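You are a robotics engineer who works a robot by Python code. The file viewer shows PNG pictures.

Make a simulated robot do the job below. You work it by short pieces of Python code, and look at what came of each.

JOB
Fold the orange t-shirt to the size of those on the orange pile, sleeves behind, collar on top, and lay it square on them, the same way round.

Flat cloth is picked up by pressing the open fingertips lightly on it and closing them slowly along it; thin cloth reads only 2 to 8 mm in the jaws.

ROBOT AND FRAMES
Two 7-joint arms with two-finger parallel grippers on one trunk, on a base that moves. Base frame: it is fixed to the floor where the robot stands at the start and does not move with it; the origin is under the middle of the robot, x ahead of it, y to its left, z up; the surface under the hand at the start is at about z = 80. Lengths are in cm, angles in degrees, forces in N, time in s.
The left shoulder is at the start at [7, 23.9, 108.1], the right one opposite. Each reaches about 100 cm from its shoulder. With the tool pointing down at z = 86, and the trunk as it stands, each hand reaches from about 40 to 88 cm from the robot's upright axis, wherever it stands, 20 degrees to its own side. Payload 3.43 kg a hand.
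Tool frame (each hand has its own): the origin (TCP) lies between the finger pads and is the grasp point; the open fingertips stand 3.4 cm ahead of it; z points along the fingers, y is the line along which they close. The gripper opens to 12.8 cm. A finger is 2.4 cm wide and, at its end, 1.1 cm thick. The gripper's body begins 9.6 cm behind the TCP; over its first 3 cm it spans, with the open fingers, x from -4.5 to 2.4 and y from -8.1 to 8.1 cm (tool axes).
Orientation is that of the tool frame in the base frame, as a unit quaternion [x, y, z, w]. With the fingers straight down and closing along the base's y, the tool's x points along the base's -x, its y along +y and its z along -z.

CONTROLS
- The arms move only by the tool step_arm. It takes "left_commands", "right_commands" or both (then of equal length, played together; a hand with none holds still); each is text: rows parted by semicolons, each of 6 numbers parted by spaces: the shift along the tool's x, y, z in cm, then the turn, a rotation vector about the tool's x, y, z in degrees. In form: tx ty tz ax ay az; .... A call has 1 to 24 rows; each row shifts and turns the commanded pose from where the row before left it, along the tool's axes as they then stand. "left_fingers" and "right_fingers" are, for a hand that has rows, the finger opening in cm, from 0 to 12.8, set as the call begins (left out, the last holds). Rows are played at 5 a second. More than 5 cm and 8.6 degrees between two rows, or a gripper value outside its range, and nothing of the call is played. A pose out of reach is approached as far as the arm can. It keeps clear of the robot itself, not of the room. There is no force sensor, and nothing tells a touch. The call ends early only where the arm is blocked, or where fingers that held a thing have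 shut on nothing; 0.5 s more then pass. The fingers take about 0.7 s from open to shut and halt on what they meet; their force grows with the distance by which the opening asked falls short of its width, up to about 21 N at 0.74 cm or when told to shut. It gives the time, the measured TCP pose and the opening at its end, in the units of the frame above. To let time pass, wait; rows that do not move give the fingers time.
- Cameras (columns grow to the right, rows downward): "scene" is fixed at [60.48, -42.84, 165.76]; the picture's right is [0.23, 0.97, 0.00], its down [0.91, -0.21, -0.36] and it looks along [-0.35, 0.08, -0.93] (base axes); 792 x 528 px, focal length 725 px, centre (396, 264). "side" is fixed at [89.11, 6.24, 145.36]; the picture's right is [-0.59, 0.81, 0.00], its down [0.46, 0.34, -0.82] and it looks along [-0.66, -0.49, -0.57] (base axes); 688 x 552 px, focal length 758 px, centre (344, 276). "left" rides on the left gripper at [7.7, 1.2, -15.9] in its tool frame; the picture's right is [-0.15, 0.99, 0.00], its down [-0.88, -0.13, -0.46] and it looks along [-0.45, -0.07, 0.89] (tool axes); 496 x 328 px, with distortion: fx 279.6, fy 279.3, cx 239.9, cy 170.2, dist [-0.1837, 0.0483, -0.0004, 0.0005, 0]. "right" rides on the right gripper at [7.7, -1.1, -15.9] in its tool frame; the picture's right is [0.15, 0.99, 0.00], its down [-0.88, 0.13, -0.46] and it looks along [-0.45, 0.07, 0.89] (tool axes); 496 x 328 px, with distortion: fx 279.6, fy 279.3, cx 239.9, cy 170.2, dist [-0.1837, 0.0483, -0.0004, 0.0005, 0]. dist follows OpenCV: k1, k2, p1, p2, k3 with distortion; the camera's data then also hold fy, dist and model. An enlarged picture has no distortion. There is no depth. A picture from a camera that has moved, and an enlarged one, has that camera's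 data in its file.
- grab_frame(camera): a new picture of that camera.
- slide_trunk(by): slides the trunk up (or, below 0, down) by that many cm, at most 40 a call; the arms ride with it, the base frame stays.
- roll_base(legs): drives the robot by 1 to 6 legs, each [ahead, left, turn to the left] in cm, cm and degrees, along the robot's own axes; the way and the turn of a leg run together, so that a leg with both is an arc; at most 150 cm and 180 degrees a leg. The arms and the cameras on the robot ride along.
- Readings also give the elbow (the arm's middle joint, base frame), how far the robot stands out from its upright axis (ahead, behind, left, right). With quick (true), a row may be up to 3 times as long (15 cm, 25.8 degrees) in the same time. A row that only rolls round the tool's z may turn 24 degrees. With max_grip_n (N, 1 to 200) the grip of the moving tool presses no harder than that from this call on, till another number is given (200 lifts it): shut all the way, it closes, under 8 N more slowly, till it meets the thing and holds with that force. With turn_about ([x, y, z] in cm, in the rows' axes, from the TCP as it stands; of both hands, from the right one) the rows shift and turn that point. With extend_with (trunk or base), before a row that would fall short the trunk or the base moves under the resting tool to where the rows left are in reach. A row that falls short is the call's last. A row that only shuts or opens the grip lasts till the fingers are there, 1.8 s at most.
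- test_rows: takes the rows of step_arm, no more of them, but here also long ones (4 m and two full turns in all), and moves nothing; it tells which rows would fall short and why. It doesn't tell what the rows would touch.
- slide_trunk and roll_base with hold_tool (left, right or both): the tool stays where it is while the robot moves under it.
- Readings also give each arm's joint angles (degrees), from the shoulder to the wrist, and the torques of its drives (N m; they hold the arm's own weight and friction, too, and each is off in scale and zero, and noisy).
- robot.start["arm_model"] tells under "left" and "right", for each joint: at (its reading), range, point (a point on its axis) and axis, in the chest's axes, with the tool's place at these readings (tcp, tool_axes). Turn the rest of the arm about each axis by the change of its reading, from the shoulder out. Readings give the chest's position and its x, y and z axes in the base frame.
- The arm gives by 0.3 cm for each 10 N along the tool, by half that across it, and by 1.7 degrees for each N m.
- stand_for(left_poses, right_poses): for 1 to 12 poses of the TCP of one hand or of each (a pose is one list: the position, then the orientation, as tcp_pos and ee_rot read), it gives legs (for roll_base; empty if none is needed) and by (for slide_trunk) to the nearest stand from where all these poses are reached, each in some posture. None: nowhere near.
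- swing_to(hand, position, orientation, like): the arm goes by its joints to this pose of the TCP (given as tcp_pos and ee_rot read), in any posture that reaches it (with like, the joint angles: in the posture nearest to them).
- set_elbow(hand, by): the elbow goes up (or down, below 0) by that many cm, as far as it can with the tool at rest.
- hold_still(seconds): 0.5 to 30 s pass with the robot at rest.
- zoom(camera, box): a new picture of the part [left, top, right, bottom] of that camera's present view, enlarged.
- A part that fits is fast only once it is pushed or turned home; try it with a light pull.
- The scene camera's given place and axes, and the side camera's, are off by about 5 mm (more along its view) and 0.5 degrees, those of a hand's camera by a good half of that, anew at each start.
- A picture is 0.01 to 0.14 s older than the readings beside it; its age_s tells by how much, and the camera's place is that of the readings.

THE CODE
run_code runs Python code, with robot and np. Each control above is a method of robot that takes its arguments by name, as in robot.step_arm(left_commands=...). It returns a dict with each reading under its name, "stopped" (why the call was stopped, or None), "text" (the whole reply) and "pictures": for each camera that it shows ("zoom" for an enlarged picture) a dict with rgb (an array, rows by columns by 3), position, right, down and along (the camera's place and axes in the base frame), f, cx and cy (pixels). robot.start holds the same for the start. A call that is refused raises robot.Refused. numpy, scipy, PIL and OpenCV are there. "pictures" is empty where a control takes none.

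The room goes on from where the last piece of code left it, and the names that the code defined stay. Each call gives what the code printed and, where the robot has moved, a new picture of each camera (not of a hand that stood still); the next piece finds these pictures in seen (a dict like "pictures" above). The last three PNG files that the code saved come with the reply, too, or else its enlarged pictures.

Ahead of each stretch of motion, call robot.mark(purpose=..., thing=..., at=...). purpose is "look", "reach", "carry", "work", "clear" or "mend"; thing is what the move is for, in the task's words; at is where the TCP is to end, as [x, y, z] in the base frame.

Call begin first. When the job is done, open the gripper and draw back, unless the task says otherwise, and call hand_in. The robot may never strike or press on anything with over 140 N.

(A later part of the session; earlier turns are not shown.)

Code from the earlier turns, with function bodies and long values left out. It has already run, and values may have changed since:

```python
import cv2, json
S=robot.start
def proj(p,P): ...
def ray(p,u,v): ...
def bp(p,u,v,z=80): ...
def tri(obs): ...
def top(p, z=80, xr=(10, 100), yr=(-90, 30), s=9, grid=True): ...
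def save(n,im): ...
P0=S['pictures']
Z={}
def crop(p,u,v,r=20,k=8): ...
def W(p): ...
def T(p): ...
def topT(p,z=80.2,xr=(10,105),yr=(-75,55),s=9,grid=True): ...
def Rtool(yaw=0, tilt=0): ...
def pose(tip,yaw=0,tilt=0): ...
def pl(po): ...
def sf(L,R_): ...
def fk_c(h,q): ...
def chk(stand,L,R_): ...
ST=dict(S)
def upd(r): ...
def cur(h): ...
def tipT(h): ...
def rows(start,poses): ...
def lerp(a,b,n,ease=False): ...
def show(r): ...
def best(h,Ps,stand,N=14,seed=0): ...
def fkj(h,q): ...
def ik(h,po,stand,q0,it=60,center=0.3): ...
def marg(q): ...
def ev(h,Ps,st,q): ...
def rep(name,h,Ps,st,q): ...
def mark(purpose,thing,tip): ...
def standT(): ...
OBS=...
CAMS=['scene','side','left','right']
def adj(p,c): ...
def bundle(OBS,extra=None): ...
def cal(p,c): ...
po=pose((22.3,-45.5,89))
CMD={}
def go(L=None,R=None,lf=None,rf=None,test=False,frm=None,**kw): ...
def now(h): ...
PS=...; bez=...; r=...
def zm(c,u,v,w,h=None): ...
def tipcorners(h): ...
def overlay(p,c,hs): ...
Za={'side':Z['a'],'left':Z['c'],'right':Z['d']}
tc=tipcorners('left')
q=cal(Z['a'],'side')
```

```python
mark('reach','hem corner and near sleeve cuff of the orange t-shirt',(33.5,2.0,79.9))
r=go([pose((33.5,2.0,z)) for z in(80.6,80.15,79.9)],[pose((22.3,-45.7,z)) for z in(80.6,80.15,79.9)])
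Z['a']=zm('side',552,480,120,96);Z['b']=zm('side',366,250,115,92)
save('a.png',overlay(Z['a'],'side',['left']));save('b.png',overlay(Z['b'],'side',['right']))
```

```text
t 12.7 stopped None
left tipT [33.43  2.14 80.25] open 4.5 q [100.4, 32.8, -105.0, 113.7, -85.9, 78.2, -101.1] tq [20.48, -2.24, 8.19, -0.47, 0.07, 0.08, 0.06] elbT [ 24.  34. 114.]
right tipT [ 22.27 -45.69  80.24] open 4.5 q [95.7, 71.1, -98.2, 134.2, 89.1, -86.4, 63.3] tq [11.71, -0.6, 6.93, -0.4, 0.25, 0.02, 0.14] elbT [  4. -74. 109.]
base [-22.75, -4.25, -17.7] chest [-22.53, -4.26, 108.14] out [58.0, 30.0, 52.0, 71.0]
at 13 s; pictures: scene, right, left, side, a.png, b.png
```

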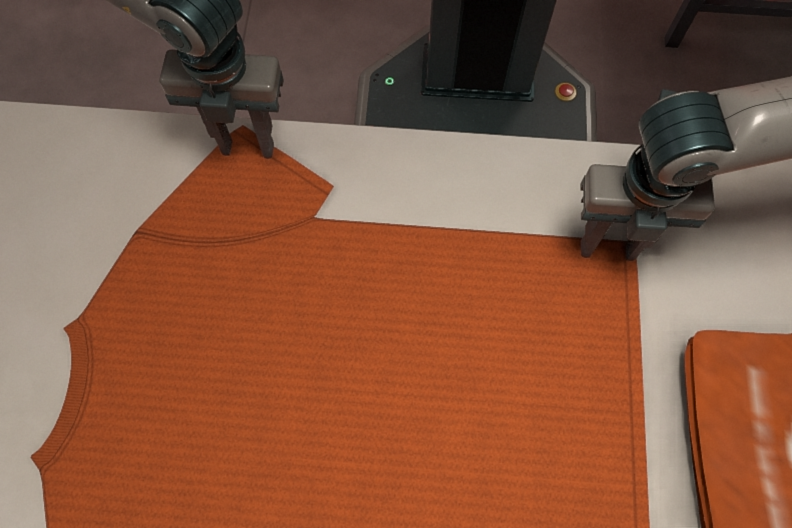

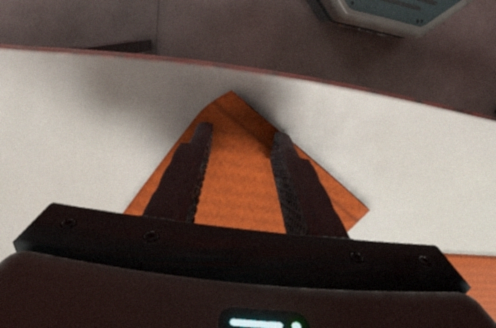

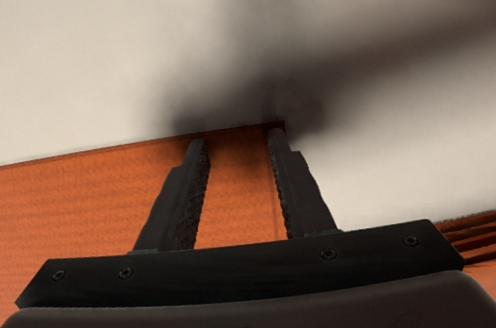

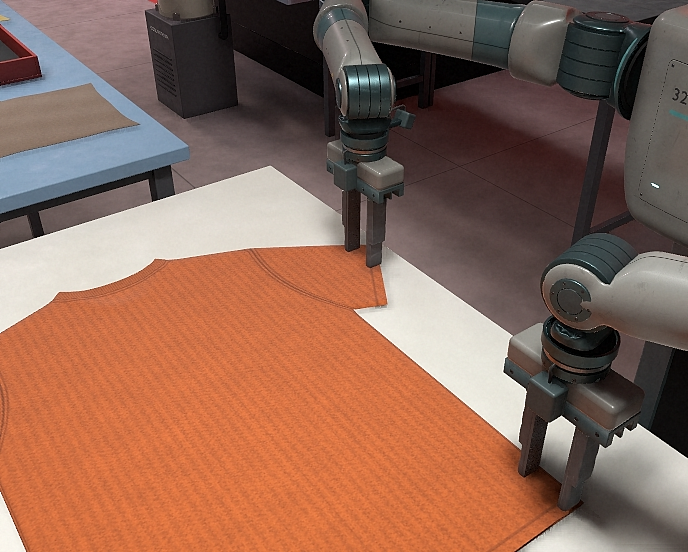

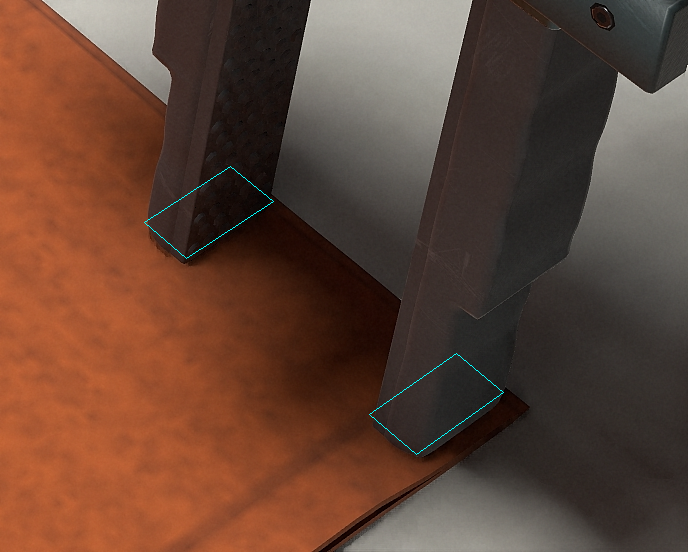

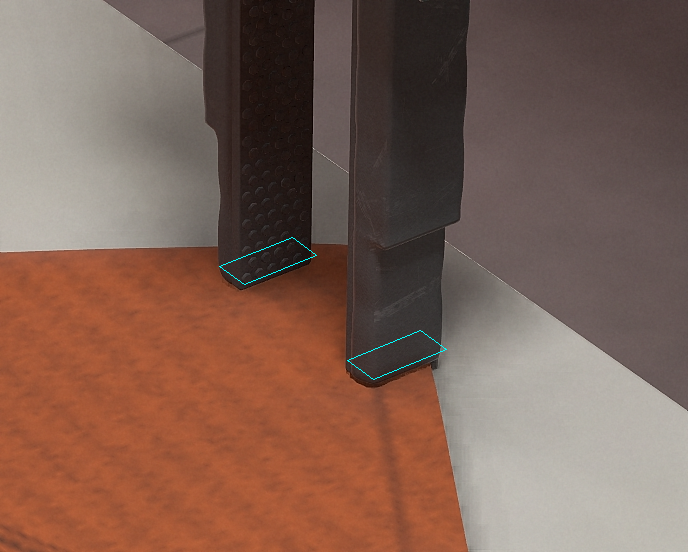

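```python
mark('work','pinch hem corner and sleeve cuff of the orange t-shirt',(33.5,2.0,79.9))
r=go([CMD['left']]*6,[CMD['right']]*6,0,0,max_grip_n=7)
print(r['text'][:400])
Z['a']=zm('side',552,480,120,96);Z['b']=zm('side',366,250,115,92)
Z['c']=zm('left',240,135,130,86);Z['d']=zm('right',240,120,130,86)
save('a.png',np.hstack([Z['a']['rgb'],Z['b']['rgb']]))
save('c.png',np.hstack([Z['c']['rgb'],Z['d']['rgb']]))
```

```text
t 17.1 stopped None
left tipT [33.5   2.1  80.26] open 0.51 q [100.2, 33.1, -104.7, 113.9, -86.3, 78.0, -101.1] tq [20.53, -2.19, 8.13, -1.19, -0.09, 0.21, 0.09] elbT [ 23.  34. 114.]
right tipT [ 22.36 -45.62  80.24] open 0.45 q [95.5, 70.9, -97.9, 133.7, 89.5, -86.6, 63.3] tq [12.48, -0.36, 6.71, -1.06, -0.24, -0.42, 0.19] elbT [  4. -74. 109.]
base [-22.75, -4.25, -17.7] chest [-22.54, -4.24, 108.11] out [58.0, 30.0, 52.0, 71.0]
time_s: 17.1
left_tcp_pos: [32.49, -8.35, 83.66]
left_ee_rot: [0.158, 0.987, -0.001, 0.003]
left_opening: 0.51
left_joint angles: [100.2, 33.1, -104.7, 113.9, -86.3, 78.0, -101.1]
left_joint torques: [20.53, -2.19, 8.13, -1.19, -0.09, 0.21, 0.09]
left_elbow: [32.8, 25.1, 114.0]
right_tcp_pos: [7.17, -50.31, 83.64]
right_ee_rot: [0.158, 0.987, 0.002, -0.001]
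right_opening: 0.45
right_joint angles:
at 17 s; pictures: scene, right, left, side, a.png, c.png
```

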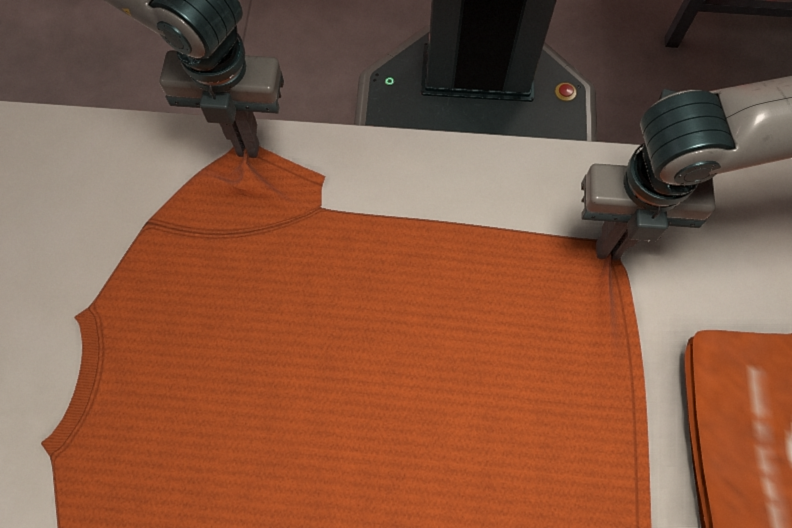

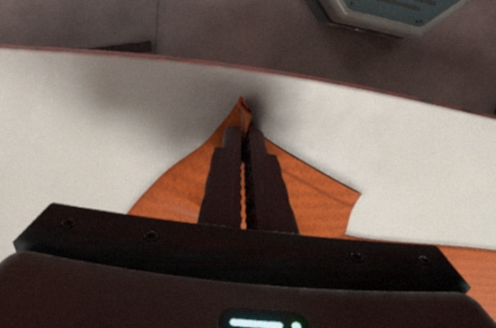

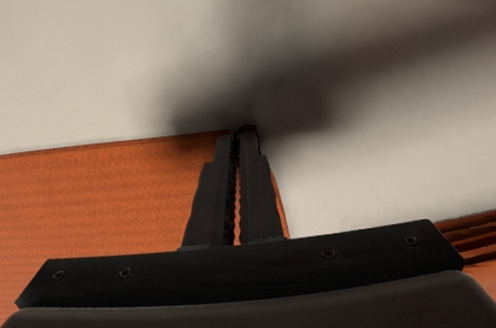

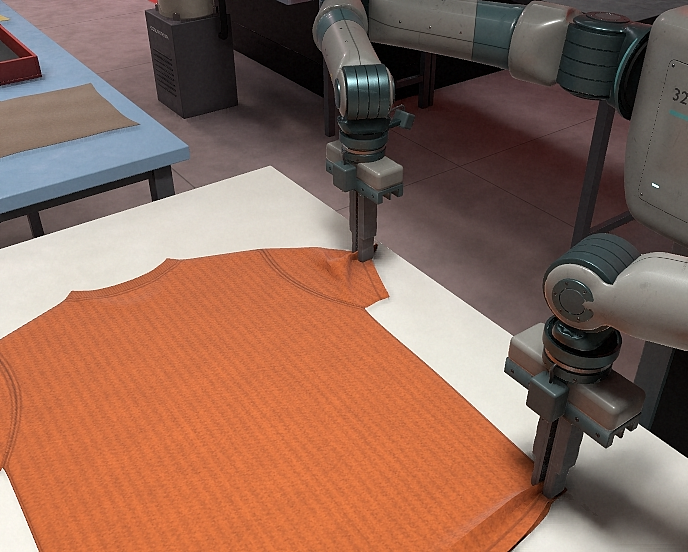

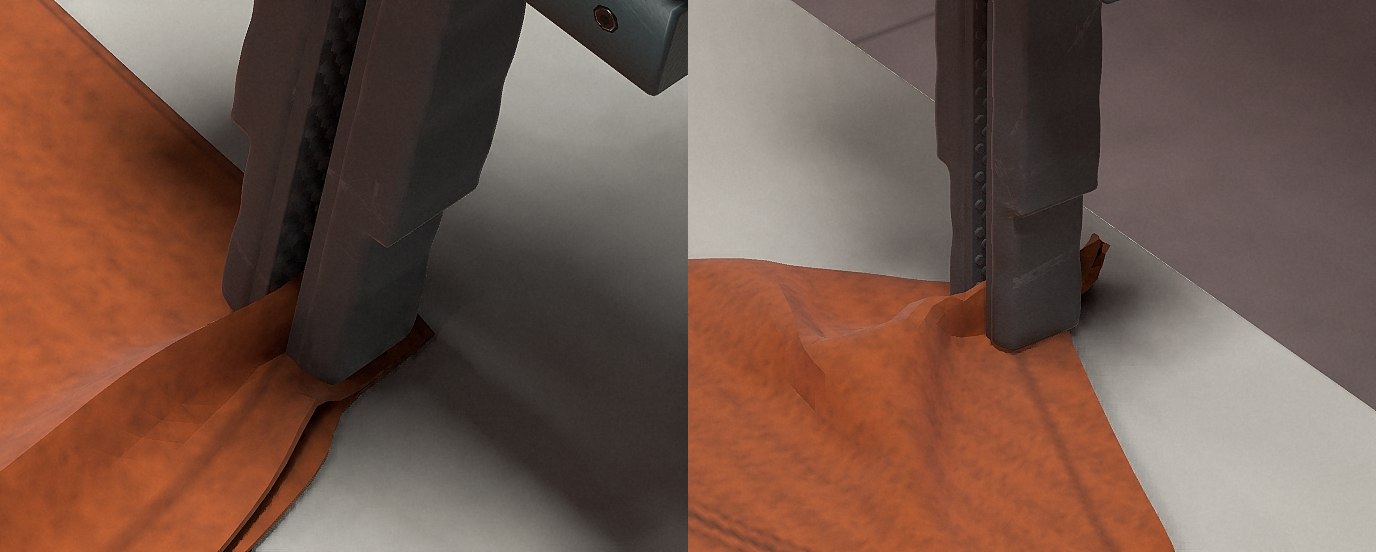

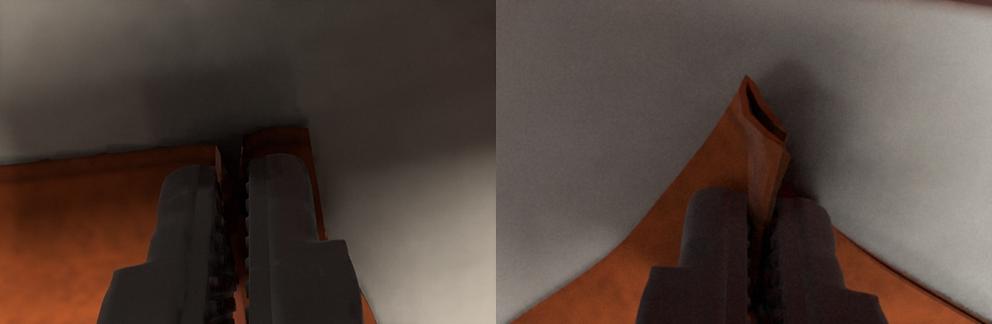

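```python
def tv(c,z=80.3,P=None,xr=(10,100),yr=(-75,20),s=10): 
    p=(P or seen)[c]; return topT(cal(p,c),z,xr,yr,s)
save('a.png',tv('scene'));save('b.png',tv('side'))
def bT(c,u,v,z=80.3,p=None): return T(bp(cal(p or seen[c],c),u+.5,v+.5,z)).round(2)
print(bT('scene',74,316),bT('scene',41,443),bT('side',168,258),bT('side',71,291),bT('scene',321,208),bT('side',4,470),bT('side',40,550))
print('old',bT('scene',62.8,327.9),bT('scene',30,455.7),bT('side',154.2,258.5),bT('side',58.6,291.3),bT('scene',314.3,216.8))
```

```text
[ 47.44 -63.31  80.3 ] [ 62.75 -63.44  80.3 ] [ 47.49 -62.75  80.3 ] [ 62.78 -63.02  80.3 ] [ 30.49 -34.81  80.3 ] [ 80.37 -34.31  80.3 ] [ 80.39 -21.78  80.3 ]
old [ 49.04 -64.31  80.3 ] [ 64.25 -64.32  80.3 ] [ 49.29 -63.88  80.3 ] [ 64.28 -64.02  80.3 ] [ 31.81 -35.53  80.3 ]
at 17 s; pictures: a.png, b.png
```

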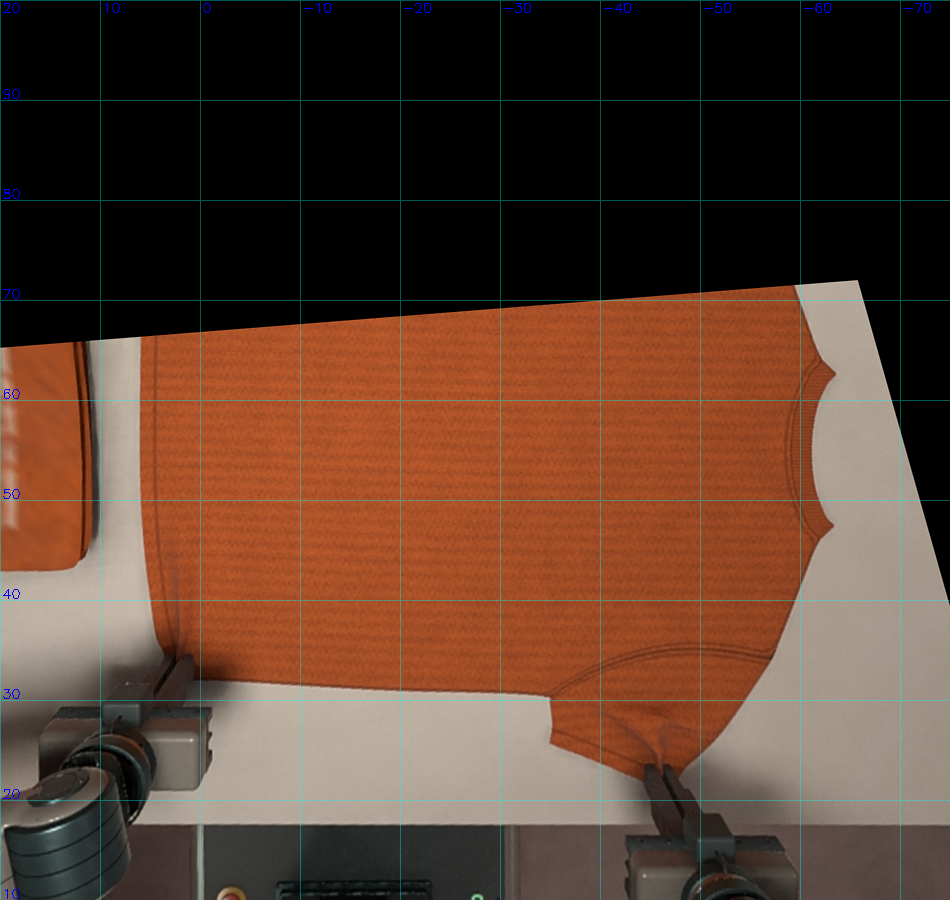

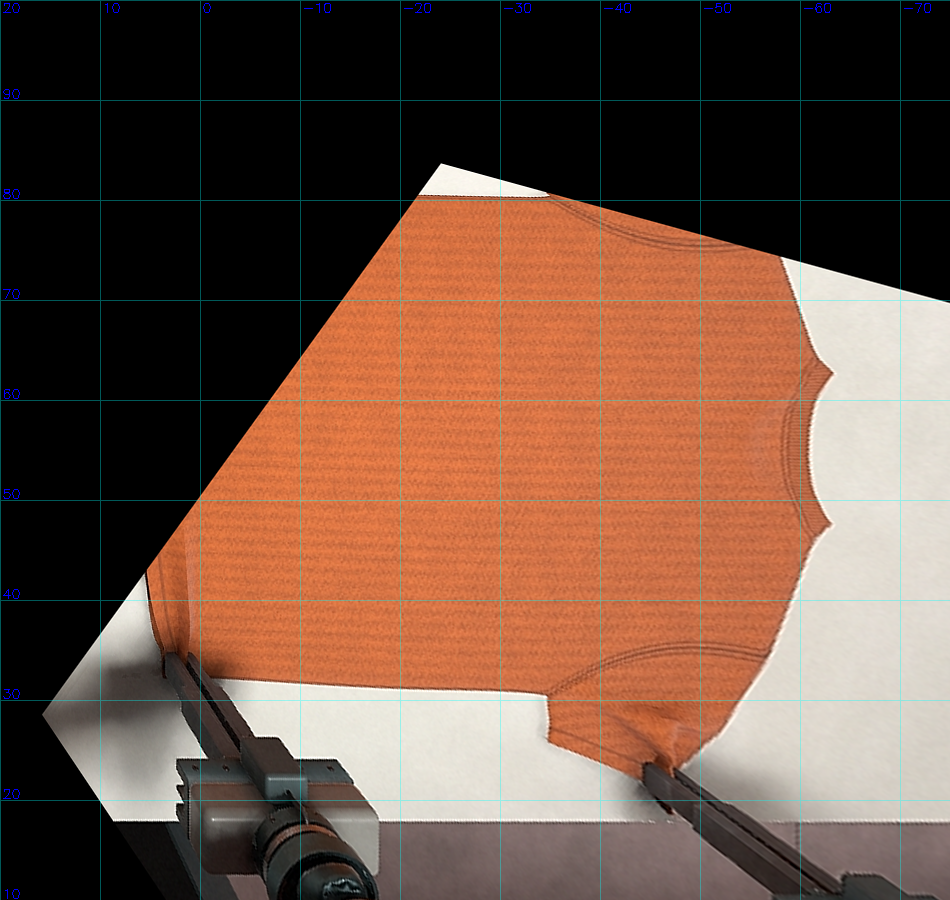

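```python
def arc(c,r,h,b0,b1,z0,t0,t1,a0,a1,n):
    o=[]
    for i in range(1,n+1):
        s=i/n;an=np.radians(a0+(a1-a0)*s)
        o.append([c-r*np.cos(an),b0+(b1-b0)*s,z0+h*np.sin(an),0,t0+(t1-t0)*s])
    return o
AL=arc(42.8,9.3,7.5,2.0,1.3,80.2,0,-30,0,90,10);AR=arc(41.7,19.4,14.8,-45.7,-45.2,80.2,0,-25,0,90,10)
t=go(PS(AL),PS(AR),test=True)
if 'every row' in t['text']:
    mark('work','fold the near side and sleeve of the orange t-shirt',AR[-1][:3])
    r=go(PS(AL),PS(AR),0,0,max_grip_n=15)
```

```text
every row is in reach
t 21.0 stopped None
left tipT [42.79  1.39 87.75] open 0.42 q [97.7, 15.0, -101.3, 57.9, -58.6, 108.1, -135.8] tq [29.09, -2.24, 8.83, -2.0, 0.26, 0.69, 0.08] elbT [ 28.  21. 113.]
right tipT [ 41.82 -45.26  95.02] open 0.42 q [111.0, 36.7, -112.2, 66.8, 120.7, -109.9, 29.1] tq [27.6, -3.32, 8.94, -3.23, 0.16, -0.53, 0.16] elbT [ 21. -58. 120.]
base [-22.75, -4.25, -17.7] chest [-22.28, -4.35, 108.1] out [83.0, 30.0, 40.0, 56.0]
at 21 s; pictures: scene, right, left, side
```

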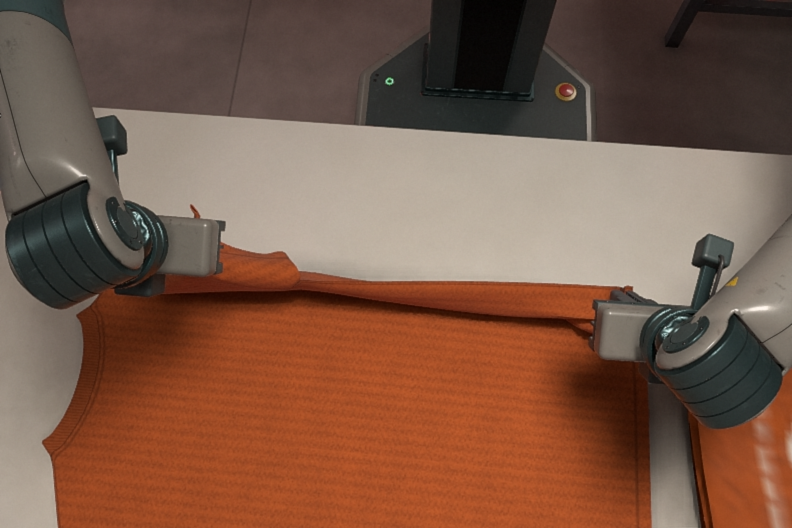

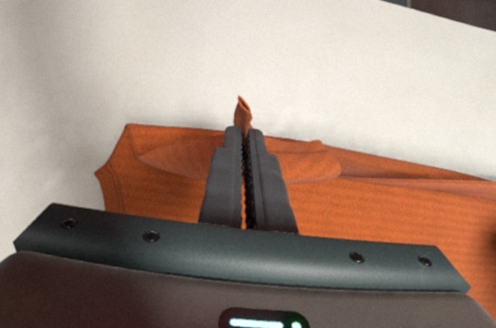

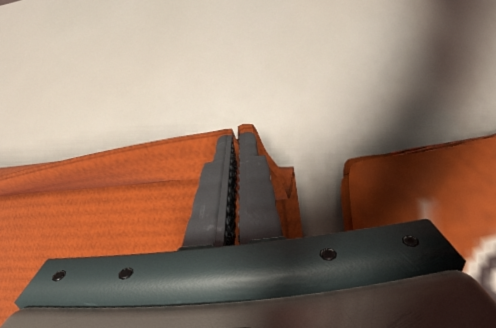

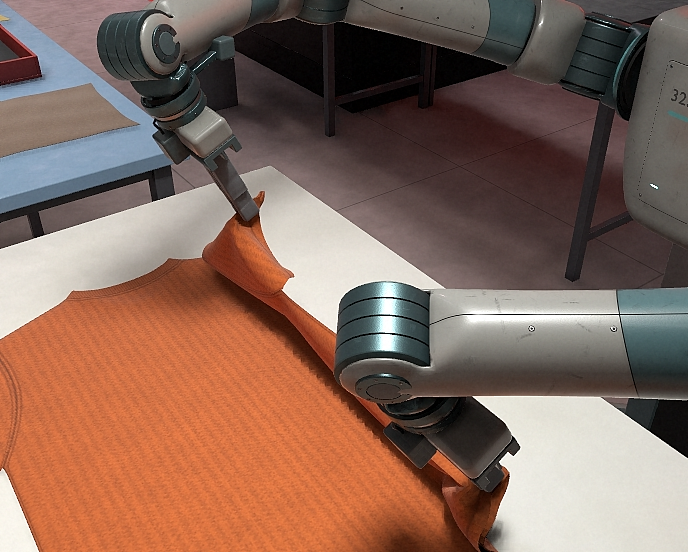

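```python
Z['a']=zm('side',470,495,140,112);Z['b']=zm('side',250,255,190,152)
Z['c']=zm('left',250,170,240,160);Z['d']=zm('right',230,150,300,200)
save('a.png',np.hstack([Z['a']['rgb'],Z['b']['rgb']]))
save('c.png',np.hstack([Z['c']['rgb'],Z['d']['rgb']]))
save('b.png',tv('scene'))
```

```text
at 21 s; pictures: a.png, c.png, b.png
```

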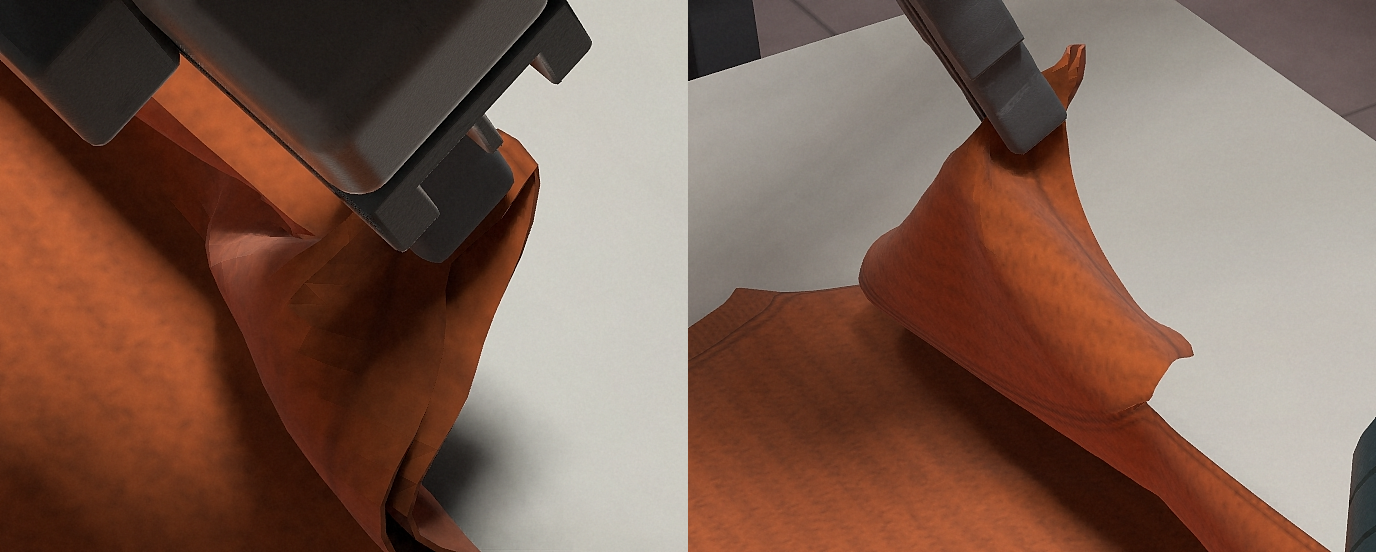

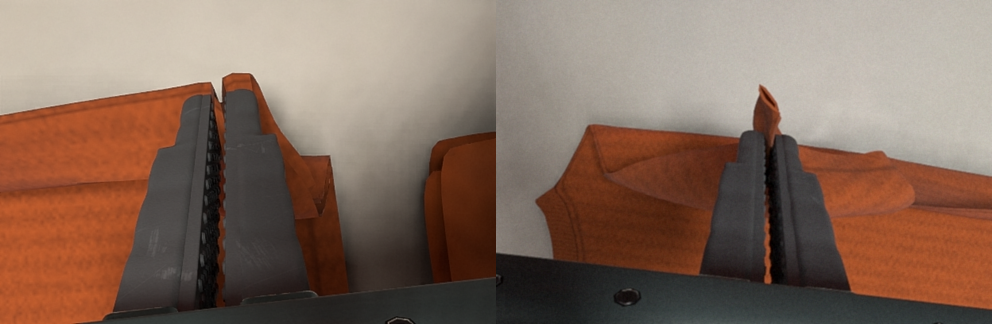

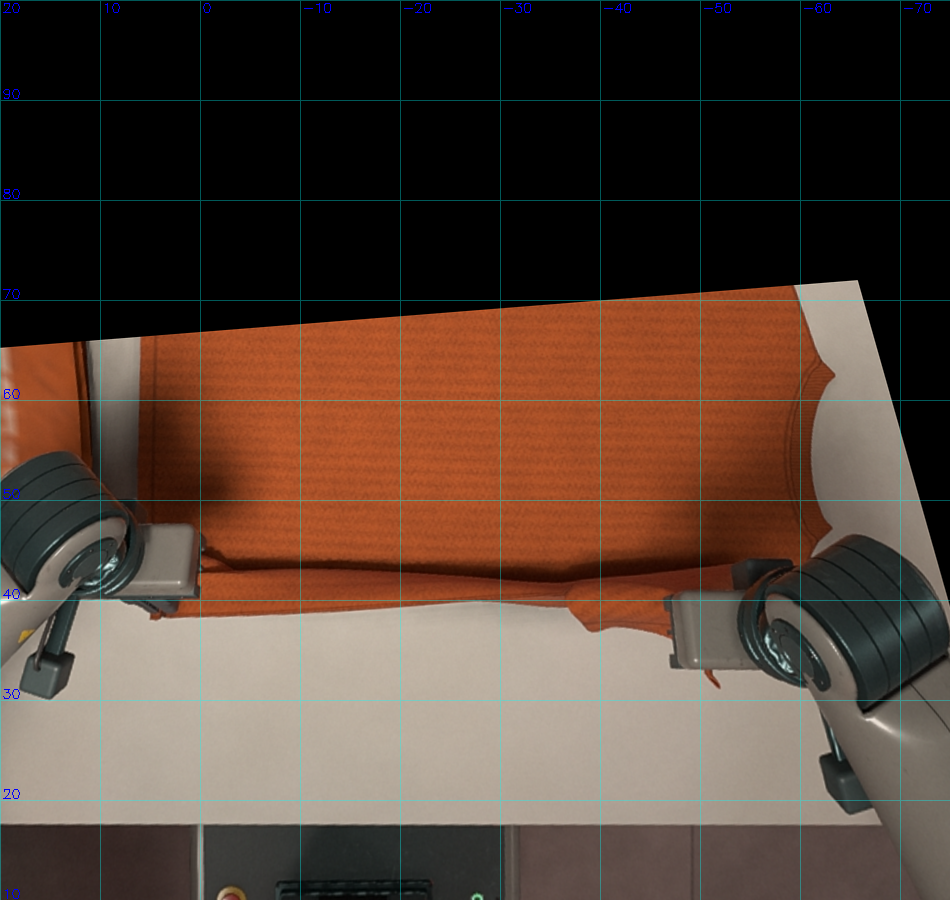

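```python
def inchest(p,st):
    c=np.array(st['chest position']);A=np.array(st['chest axes']);q=dict(p)
    q['position']=A@(p['position']-c)
    for k in('right','down','along'):q[k]=A@p[k]
    return q
sc=inchest(cal(P0['scene'],'scene'),S);sd=inchest(cal(seen['side'],'side'),ST)
print('LED',tri([(sc,599,49),(sd,653.5,185.5)]))
print('corner',tri([(sc,555,80),(sd,640,226)]))
for st in[(3,-10,0,108),(3,-10,0,120),(3,-10,0,128),(5,-6,0,124)]:
    for tl in(-45,-55,-65):
        rep('t%d'%tl,'left',[pose((43,1.3,88),0,-30),pose((50.5,1,82.5),0,tl)],st,np.array(ST['left_joint angles']))
        rep('t%d'%tl,'right',[pose((42,-45,95),0,-25),pose((59,-45,82.5),0,tl)],st,np.array(ST['right_joint angles']))
```

```text
LED (array([ 12.80891662,  -6.7224661 , -12.57035214]), [array([-0.3,  0.6]), array([ 0.4, -0.3])])
corner (array([  9.78239209,  -9.1274723 , -21.57397836]), [array([ 0.5, -1.4]), array([-1.1,  0.7])])
t-45 left (3, -10, 0, 108) err [np.float64(0.0), np.float64(0.0)] marg [27, 16] elz [116, 110]
t-45 right (3, -10, 0, 108) err [np.float64(0.0), np.float64(0.0)] marg [11, 2] elz [119, 111]
t-55 left (3, -10, 0, 108) err [np.float64(0.0), np.float64(0.0)] marg [27, 10] elz [116, 108]
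t-55 right (3, -10, 0, 108) err [np.float64(0.0), np.float64(0.6)] marg [11, 1] elz [119, 112]
t-65 left (3, -10, 0, 108) err [np.float64(0.0), np.float64(0.0)] marg [27, 2] elz [116, 106]
t-65 right (3, -10, 0, 108) err [np.float64(0.0), np.float64(6.0)] marg [11, 1] elz [119, 110]
t-45 left (3, -10, 0, 120) err [np.float64(0.0), np.float64(0.0)] marg [30, 19] elz [118, 113]
t-45 right (3, -10, 0, 120) err [np.float64(0.0), np.float64(0.0)] marg [18, 7] elz [124, 115]
t-55 left (3, -10, 0, 120) err [np.float64(0.0), np.float64(0.0)] marg [30, 12] elz [118, 111]
t-55 right (3, -10, 0, 120) err [np.float64(0.0), np.float64(0.0)] marg [18, 1] elz [124, 113]
t-65 left (3, -10, 0, 120) err [np.float64(0.0), np.float64(0.0)] marg [30, 3] elz [118, 109]
t-65 right (3, -10, 0, 120) err [np.float64(0.0), np.float64(4.7)] marg [18, 1] elz [124, 111]
t-45 left (3, -10, 0, 128) err [np.float64(0.0), np.float64(0.0)] marg [32, 20] elz [120, 115]
t-45 right (3, -10, 0, 128) err [np.float64(0.0), np.float64(0.0)] marg [23, 9] elz [127, 116]
t-55 left (3, -10, 0, 128) err [np.float64(0.0), np.float64(0.0)] marg [32, 12] elz [120, 114]
t-55 right (3, -10, 0, 128) err [np.float64(0.0), np.float64(1.0)] marg [23, 1] elz [127, 112]
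t-65 left (3, -10, 0, 128) err [np.float64(0.0), np.float64(0.0)] marg [32, 1] elz [120, 111]
t-65 right (3, -10, 0, 128) err [np.float64(0.0), np.float64(5.1)] marg [23, 1] elz [127, 112]
t-45 left (5, -6, 0, 124) err [np.float64(0.0), np.float64(0.0)] marg [32, 22] elz [118, 113]
t-45 right (5, -6, 0, 124) err [np.float64(0.0), np.float64(0.0)] marg [18, 9] elz [125, 116]
t-55 left (5, -6, 0, 124) err [np.float64(0.0), np.float64(0.0)] marg [32, 15] elz [118, 112]
t-55 right (5, -6, 0, 124) err [np.float64(0.0), np.float64(0.0)] marg [18, 1] elz [125, 113]
t-65 left (5, -6, 0, 124) err [np.float64(0.0), np.float64(0.0)] marg [32, 6] elz [118, 110]
t-65 right (5, -6, 0, 124) err [np.float64(0.0), np.float64(3.8)] marg [18, 1] elz [125, 112]
at 21 s; pictures: none, as the robot has not moved
```

```python
mark('work','fold the near side and sleeve of the orange t-shirt',(41.7,-45.2,95))
r=upd(robot.slide_trunk(by=12,hold_tool='both'));show(r)
if not r['stopped']:
    r=upd(robot.roll_base(legs=[[23,0,0]],hold_tool='both'));show(r);print(standT());print(r['text'][-300:])
```

```text
t 23.7 stopped None
left tipT [42.76  1.35 87.66] open 0.42 q [89.1, 14.1, -104.4, 56.2, -63.3, 100.0, -139.2] tq [29.76, -1.46, 8.72, -1.05, 0.21, 0.61, 0.12] elbT [ 29.  21. 118.]
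right tipT [ 41.81 -45.25  94.88] open 0.42 q [102.3, 37.7, -114.7, 70.0, 117.2, -99.1, 28.8] tq [28.77, -0.98, 9.07, -2.58, 0.26, -0.48, 0.24] elbT [ 22. -58. 126.]
base [-22.75, -4.25, -17.7] chest [-22.23, -4.38, 119.9] out [83.0, 30.0, 40.0, 56.0]
t 29.1 stopped None
left tipT [42.37  1.26 87.75] open 0.42 q [90.8, 31.5, -105.4, 112.5, -65.6, 82.1, -104.4] tq [22.83, -2.16, 10.0, 0.1, 0.52, 0.37, 0.06] elbT [ 47.  33. 120.]
right tipT [ 41.4  -45.3   95.04] open 0.42 q [109.3, 61.8, -115.6, 120.5, 114.3, -92.3, 55.1] tq [17.65, -4.33, 9.4, -0.95, 0.52, -0.36, 0.25] elbT [ 31. -71. 126.]
base [-1.36, -10.92, -17.5] chest [-0.82, -11.23, 120.14] out [60.0, 30.0, 51.0, 69.0]
(np.float64(2.081028716413017), np.float64(-10.805800270293005), 0.5, 120.14)
0.36, 0.25]
right_elbow: [8.0, -77.3, 126.4]
trunk travel left (down, up): [-68.2, 25.8]
robot x, y, heading: [-1.36, -10.92, -17.5]
stands out: [60.0, 30.0, 51.0, 69.0]
chest position: [-0.82, -11.23, 120.14]
chest axes: [[0.9524, -0.3047, -0.0039], [0.3047, 0.9524, 0.0009], [0.0034, -0.0021, 1.0]]
at 29 s; pictures: scene, right, left, side
```

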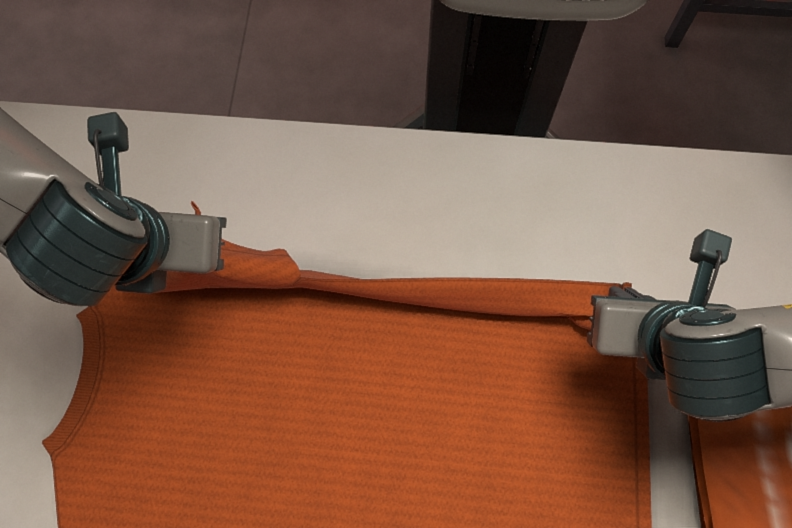

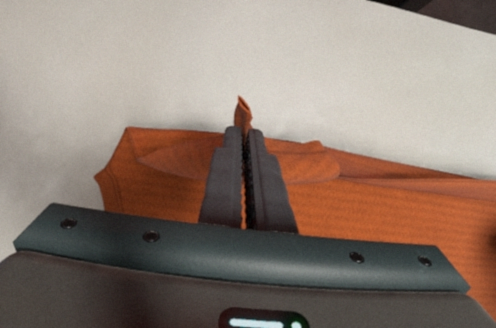

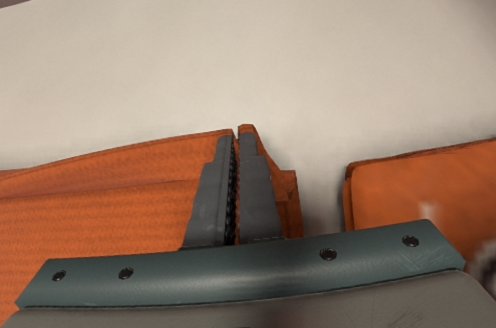

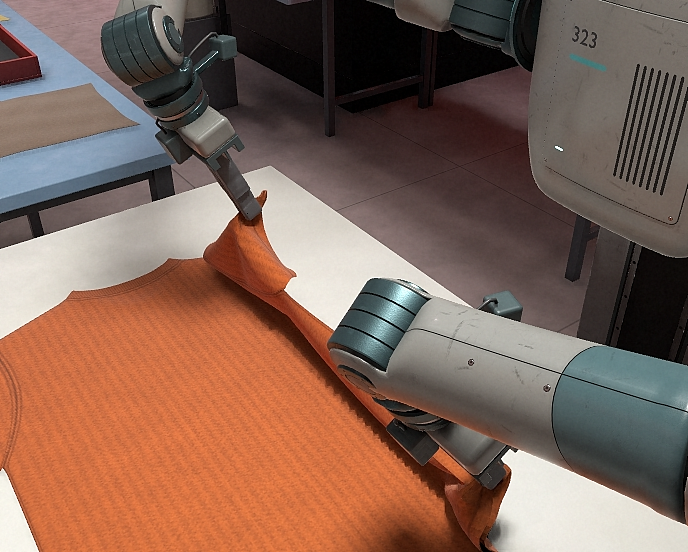

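```python
CMD.clear()
AL=bez([[*tipT('left'),0,-30],[46.5,1.2,89,0,-43],[49.6,1.2,87,0,-52],[50.0,1.2,84.3,0,-55]],9)
AR=bez([[*tipT('right'),0,-25],[50,-45.3,97.5,0,-35],[56.5,-45.3,92,0,-42],[57.8,-45.3,85.5,0,-46]],9)
t=go(PS(AL),PS(AR),test=True)
if 'every row' in t['text']:
    mark('work','fold the near side and sleeve of the orange t-shirt',AR[-1][:3])
    r=go(PS(AL),PS(AR))
    save('b.png',tv('scene',81))
    save('c.png',np.hstack([tv('left',81,xr=(25,65),yr=(-35,15)),tv('right',81,xr=(25,65),yr=(-70,-20))]))
```

```text
every row is in reach
t 31.8 stopped None
left tipT [49.93  1.23 84.34] open 0.42 q [79.8, 19.1, -104.8, 70.1, -51.1, 105.2, -129.5] tq [26.64, -2.09, 9.28, -0.38, 0.54, 0.7, 0.07] elbT [ 50.  24. 112.]
right tipT [ 57.76 -45.27  85.47] open 0.42 q [88.7, 32.4, -117.4, 59.4, 122.1, -107.6, 23.0] tq [28.62, 0.65, 7.21, -2.4, 0.24, -0.69, 0.18] elbT [ 47. -55. 118.]
base [-1.36, -10.92, -17.5] chest [-0.71, -11.23, 120.24] out [81.0, 30.0, 43.0, 53.0]
at 32 s; pictures: scene, right, left, side, b.png, c.png
```

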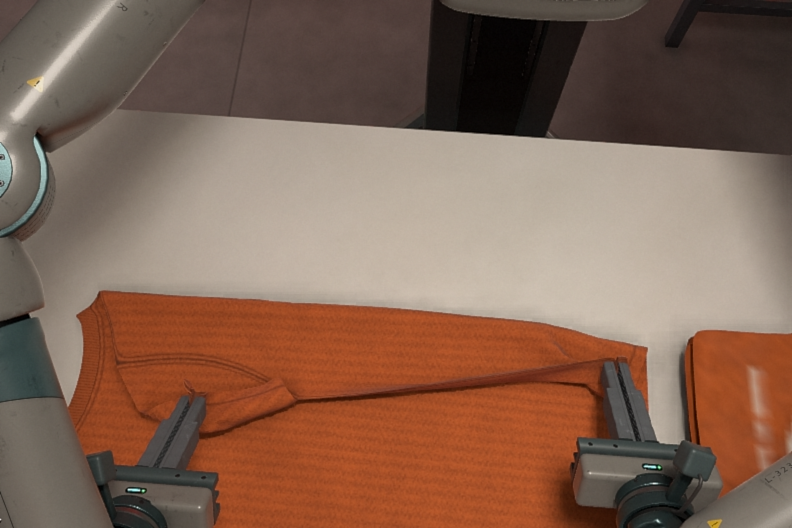

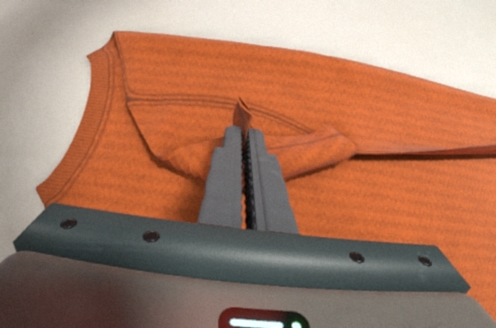

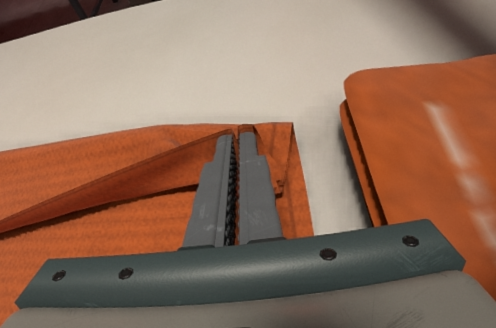

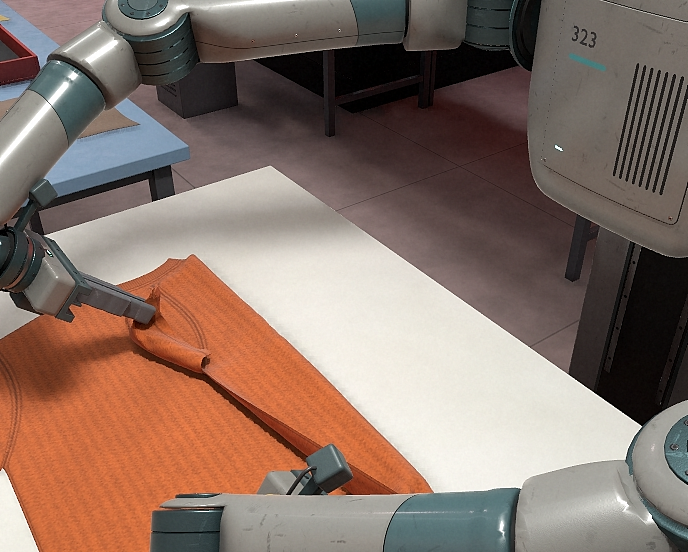

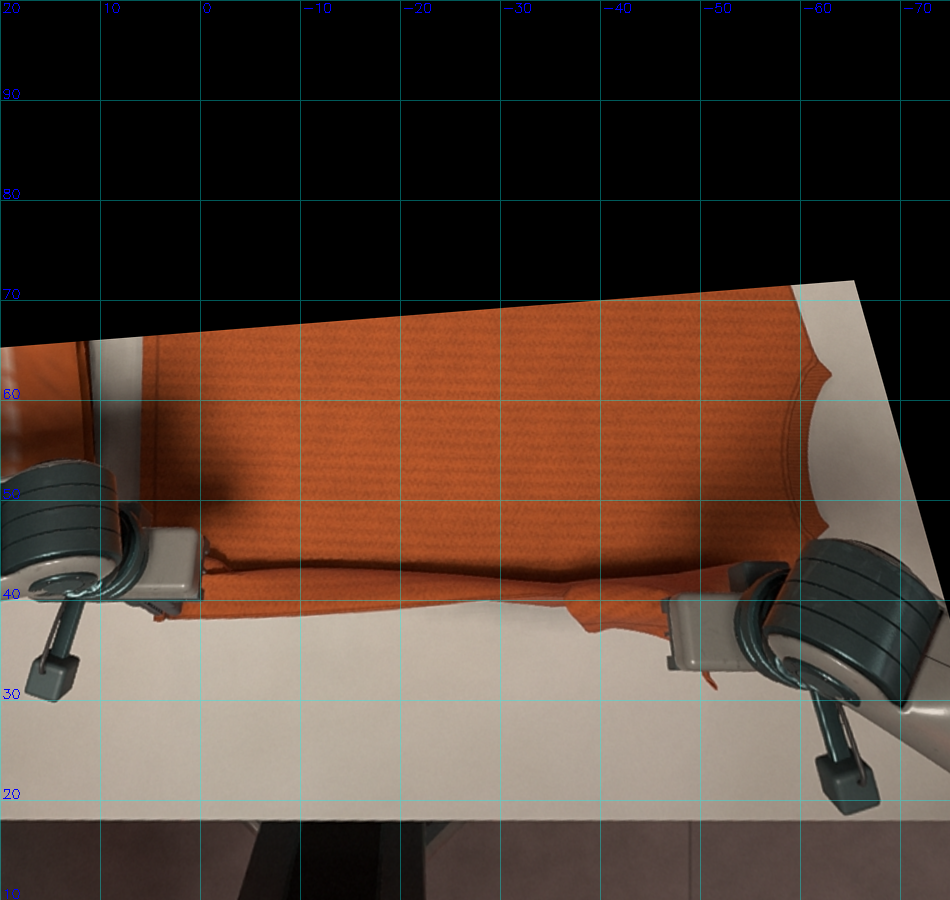

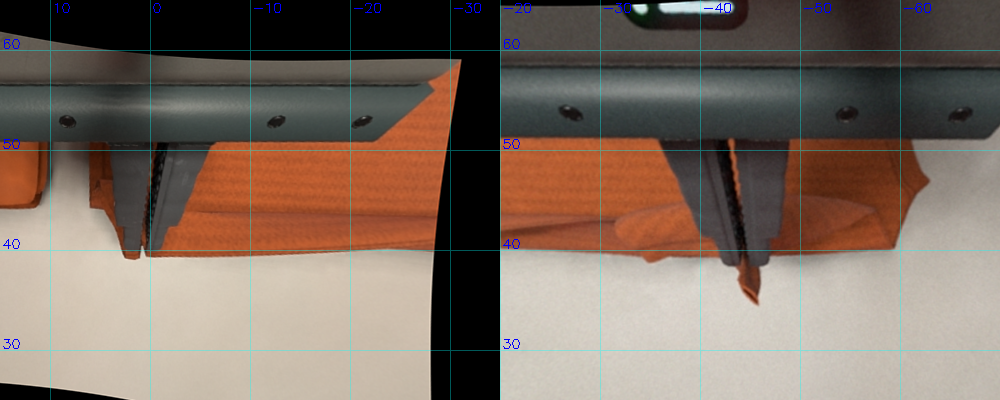

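```python
save('b.png',tv('scene',81))
Z['a']=zm('scene',590,370,180,120);Z['b']=zm('side',170,320,190,152)
Z['c']=zm('left',250,170,180,120);Z['d']=zm('right',230,130,300,200)
save('a.png',np.hstack([Z['a']['rgb'],Z['b']['rgb'][:528]]))
save('c.png',np.hstack([Z['c']['rgb'],Z['d']['rgb']]))
for u,v in[(100,291),(200,296),(300,302),(400,308),(500,318),(545,323),(600,339),(646,347),(76,315)]: print(bT('scene',u,v,80.8))
```

```text
[ 44.15 -60.64  80.8 ]
[ 43.83 -48.21  80.8 ]
[ 43.63 -35.82  80.8 ]
[ 43.44 -23.52  80.8 ]
[ 43.75 -11.28  80.8 ]
[43.96 -5.82 80.8 ]
[45.45  0.79 80.8 ]
[46.01  6.27 80.8 ]
[ 47.43 -62.86  80.8 ]
at 33 s; pictures: b.png, a.png, c.png
```

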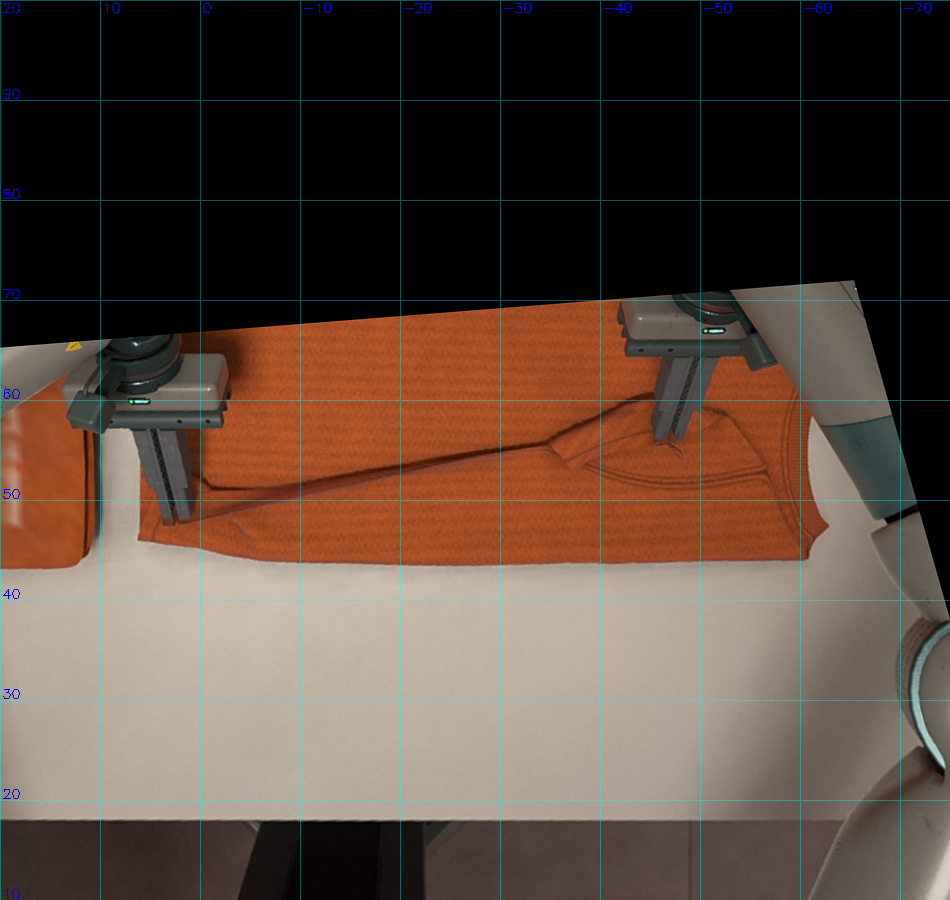

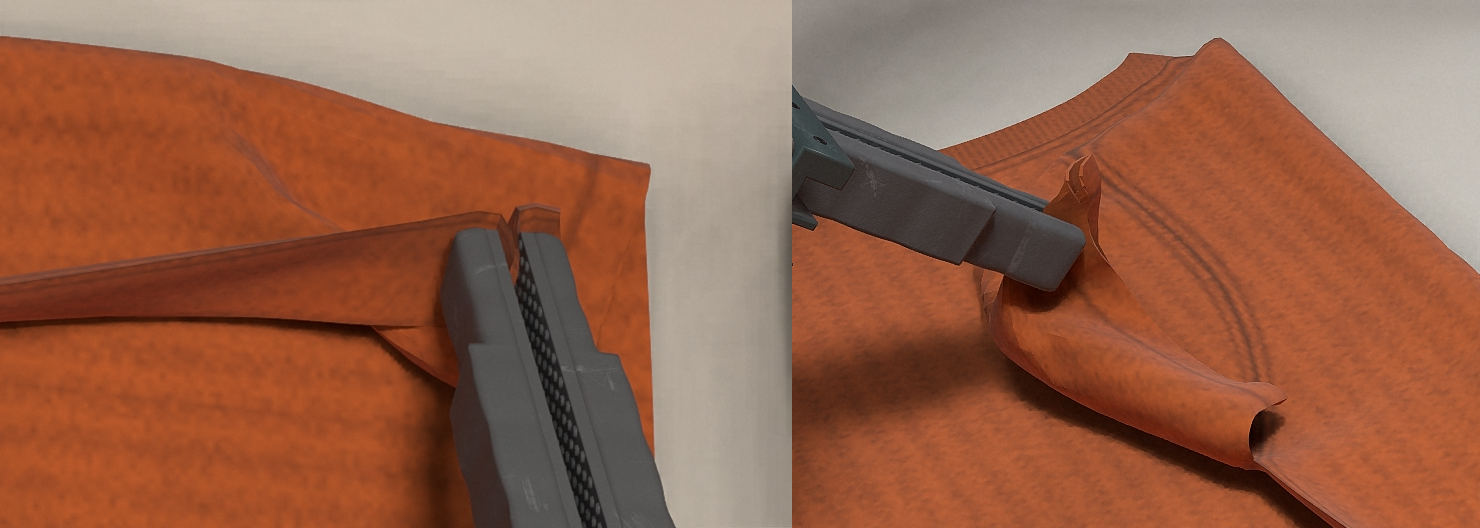

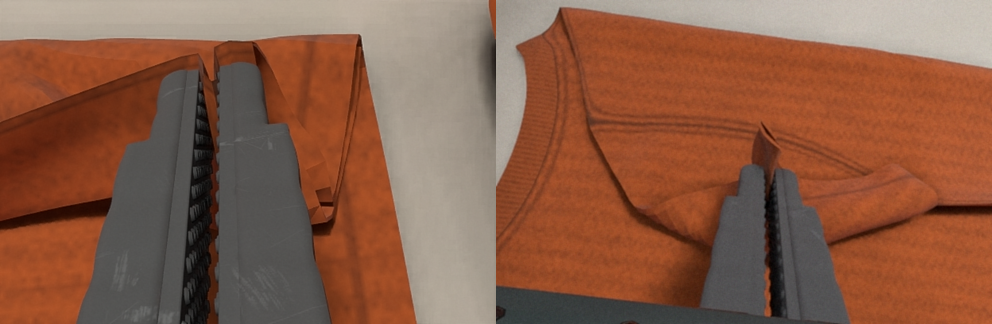

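```python
AL=np.vstack([bez([[50,1.2,84.3,0,-55],[48,1.2,86.8,0,-55],[44.0,1.2,86.5,0,-52]],7),bez([[44.0,1.2,86.5,0,-52],[45.6,1.2,86,0,-56],[45.8,1.2,84.2,0,-58]],6)])
AR=np.vstack([bez([[57.8,-45.3,85.5,0,-46],[53,-45.3,93,0,-45],[44.5,-45.3,93.8,0,-40]],7),bez([[44.5,-45.3,93.8,0,-40],[51,-45.3,91.5,0,-47],[53.0,-45.3,85.5,0,-50]],6)])
t=go(PS(AL),PS(AR),test=True)
def fresh(): return {c:robot.grab_frame(camera=c)['pictures'][c] for c in CAMS}
if 'every row' in t['text']:
    mark('work','set the width of the near fold of the orange t-shirt',AR[-1][:3])
    r=go(PS(AL),PS(AR))
    F=fresh()
    save('b.png',tv('scene',81,F))
```

```text
every row is in reach
t 35.7 stopped None
left tipT [45.82  1.2  84.21] open 0.42 q [78.8, 21.7, -105.4, 77.8, -48.9, 102.6, -125.2] tq [26.26, -1.76, 9.4, 0.78, 0.58, 0.68, 0.07] elbT [ 49.  26. 111.]
right tipT [ 52.97 -45.32  85.47] open 0.42 q [89.1, 36.6, -118.5, 69.2, 124.3, -106.9, 28.2] tq [27.96, 1.38, 8.28, -1.96, 0.34, -0.72, 0.2] elbT [ 45. -58. 118.]
base [-1.36, -10.92, -17.5] chest [-0.72, -11.25, 120.13] out [78.0, 30.0, 45.0, 56.0]
at 36 s; pictures: scene, right, left, side, b.png
```

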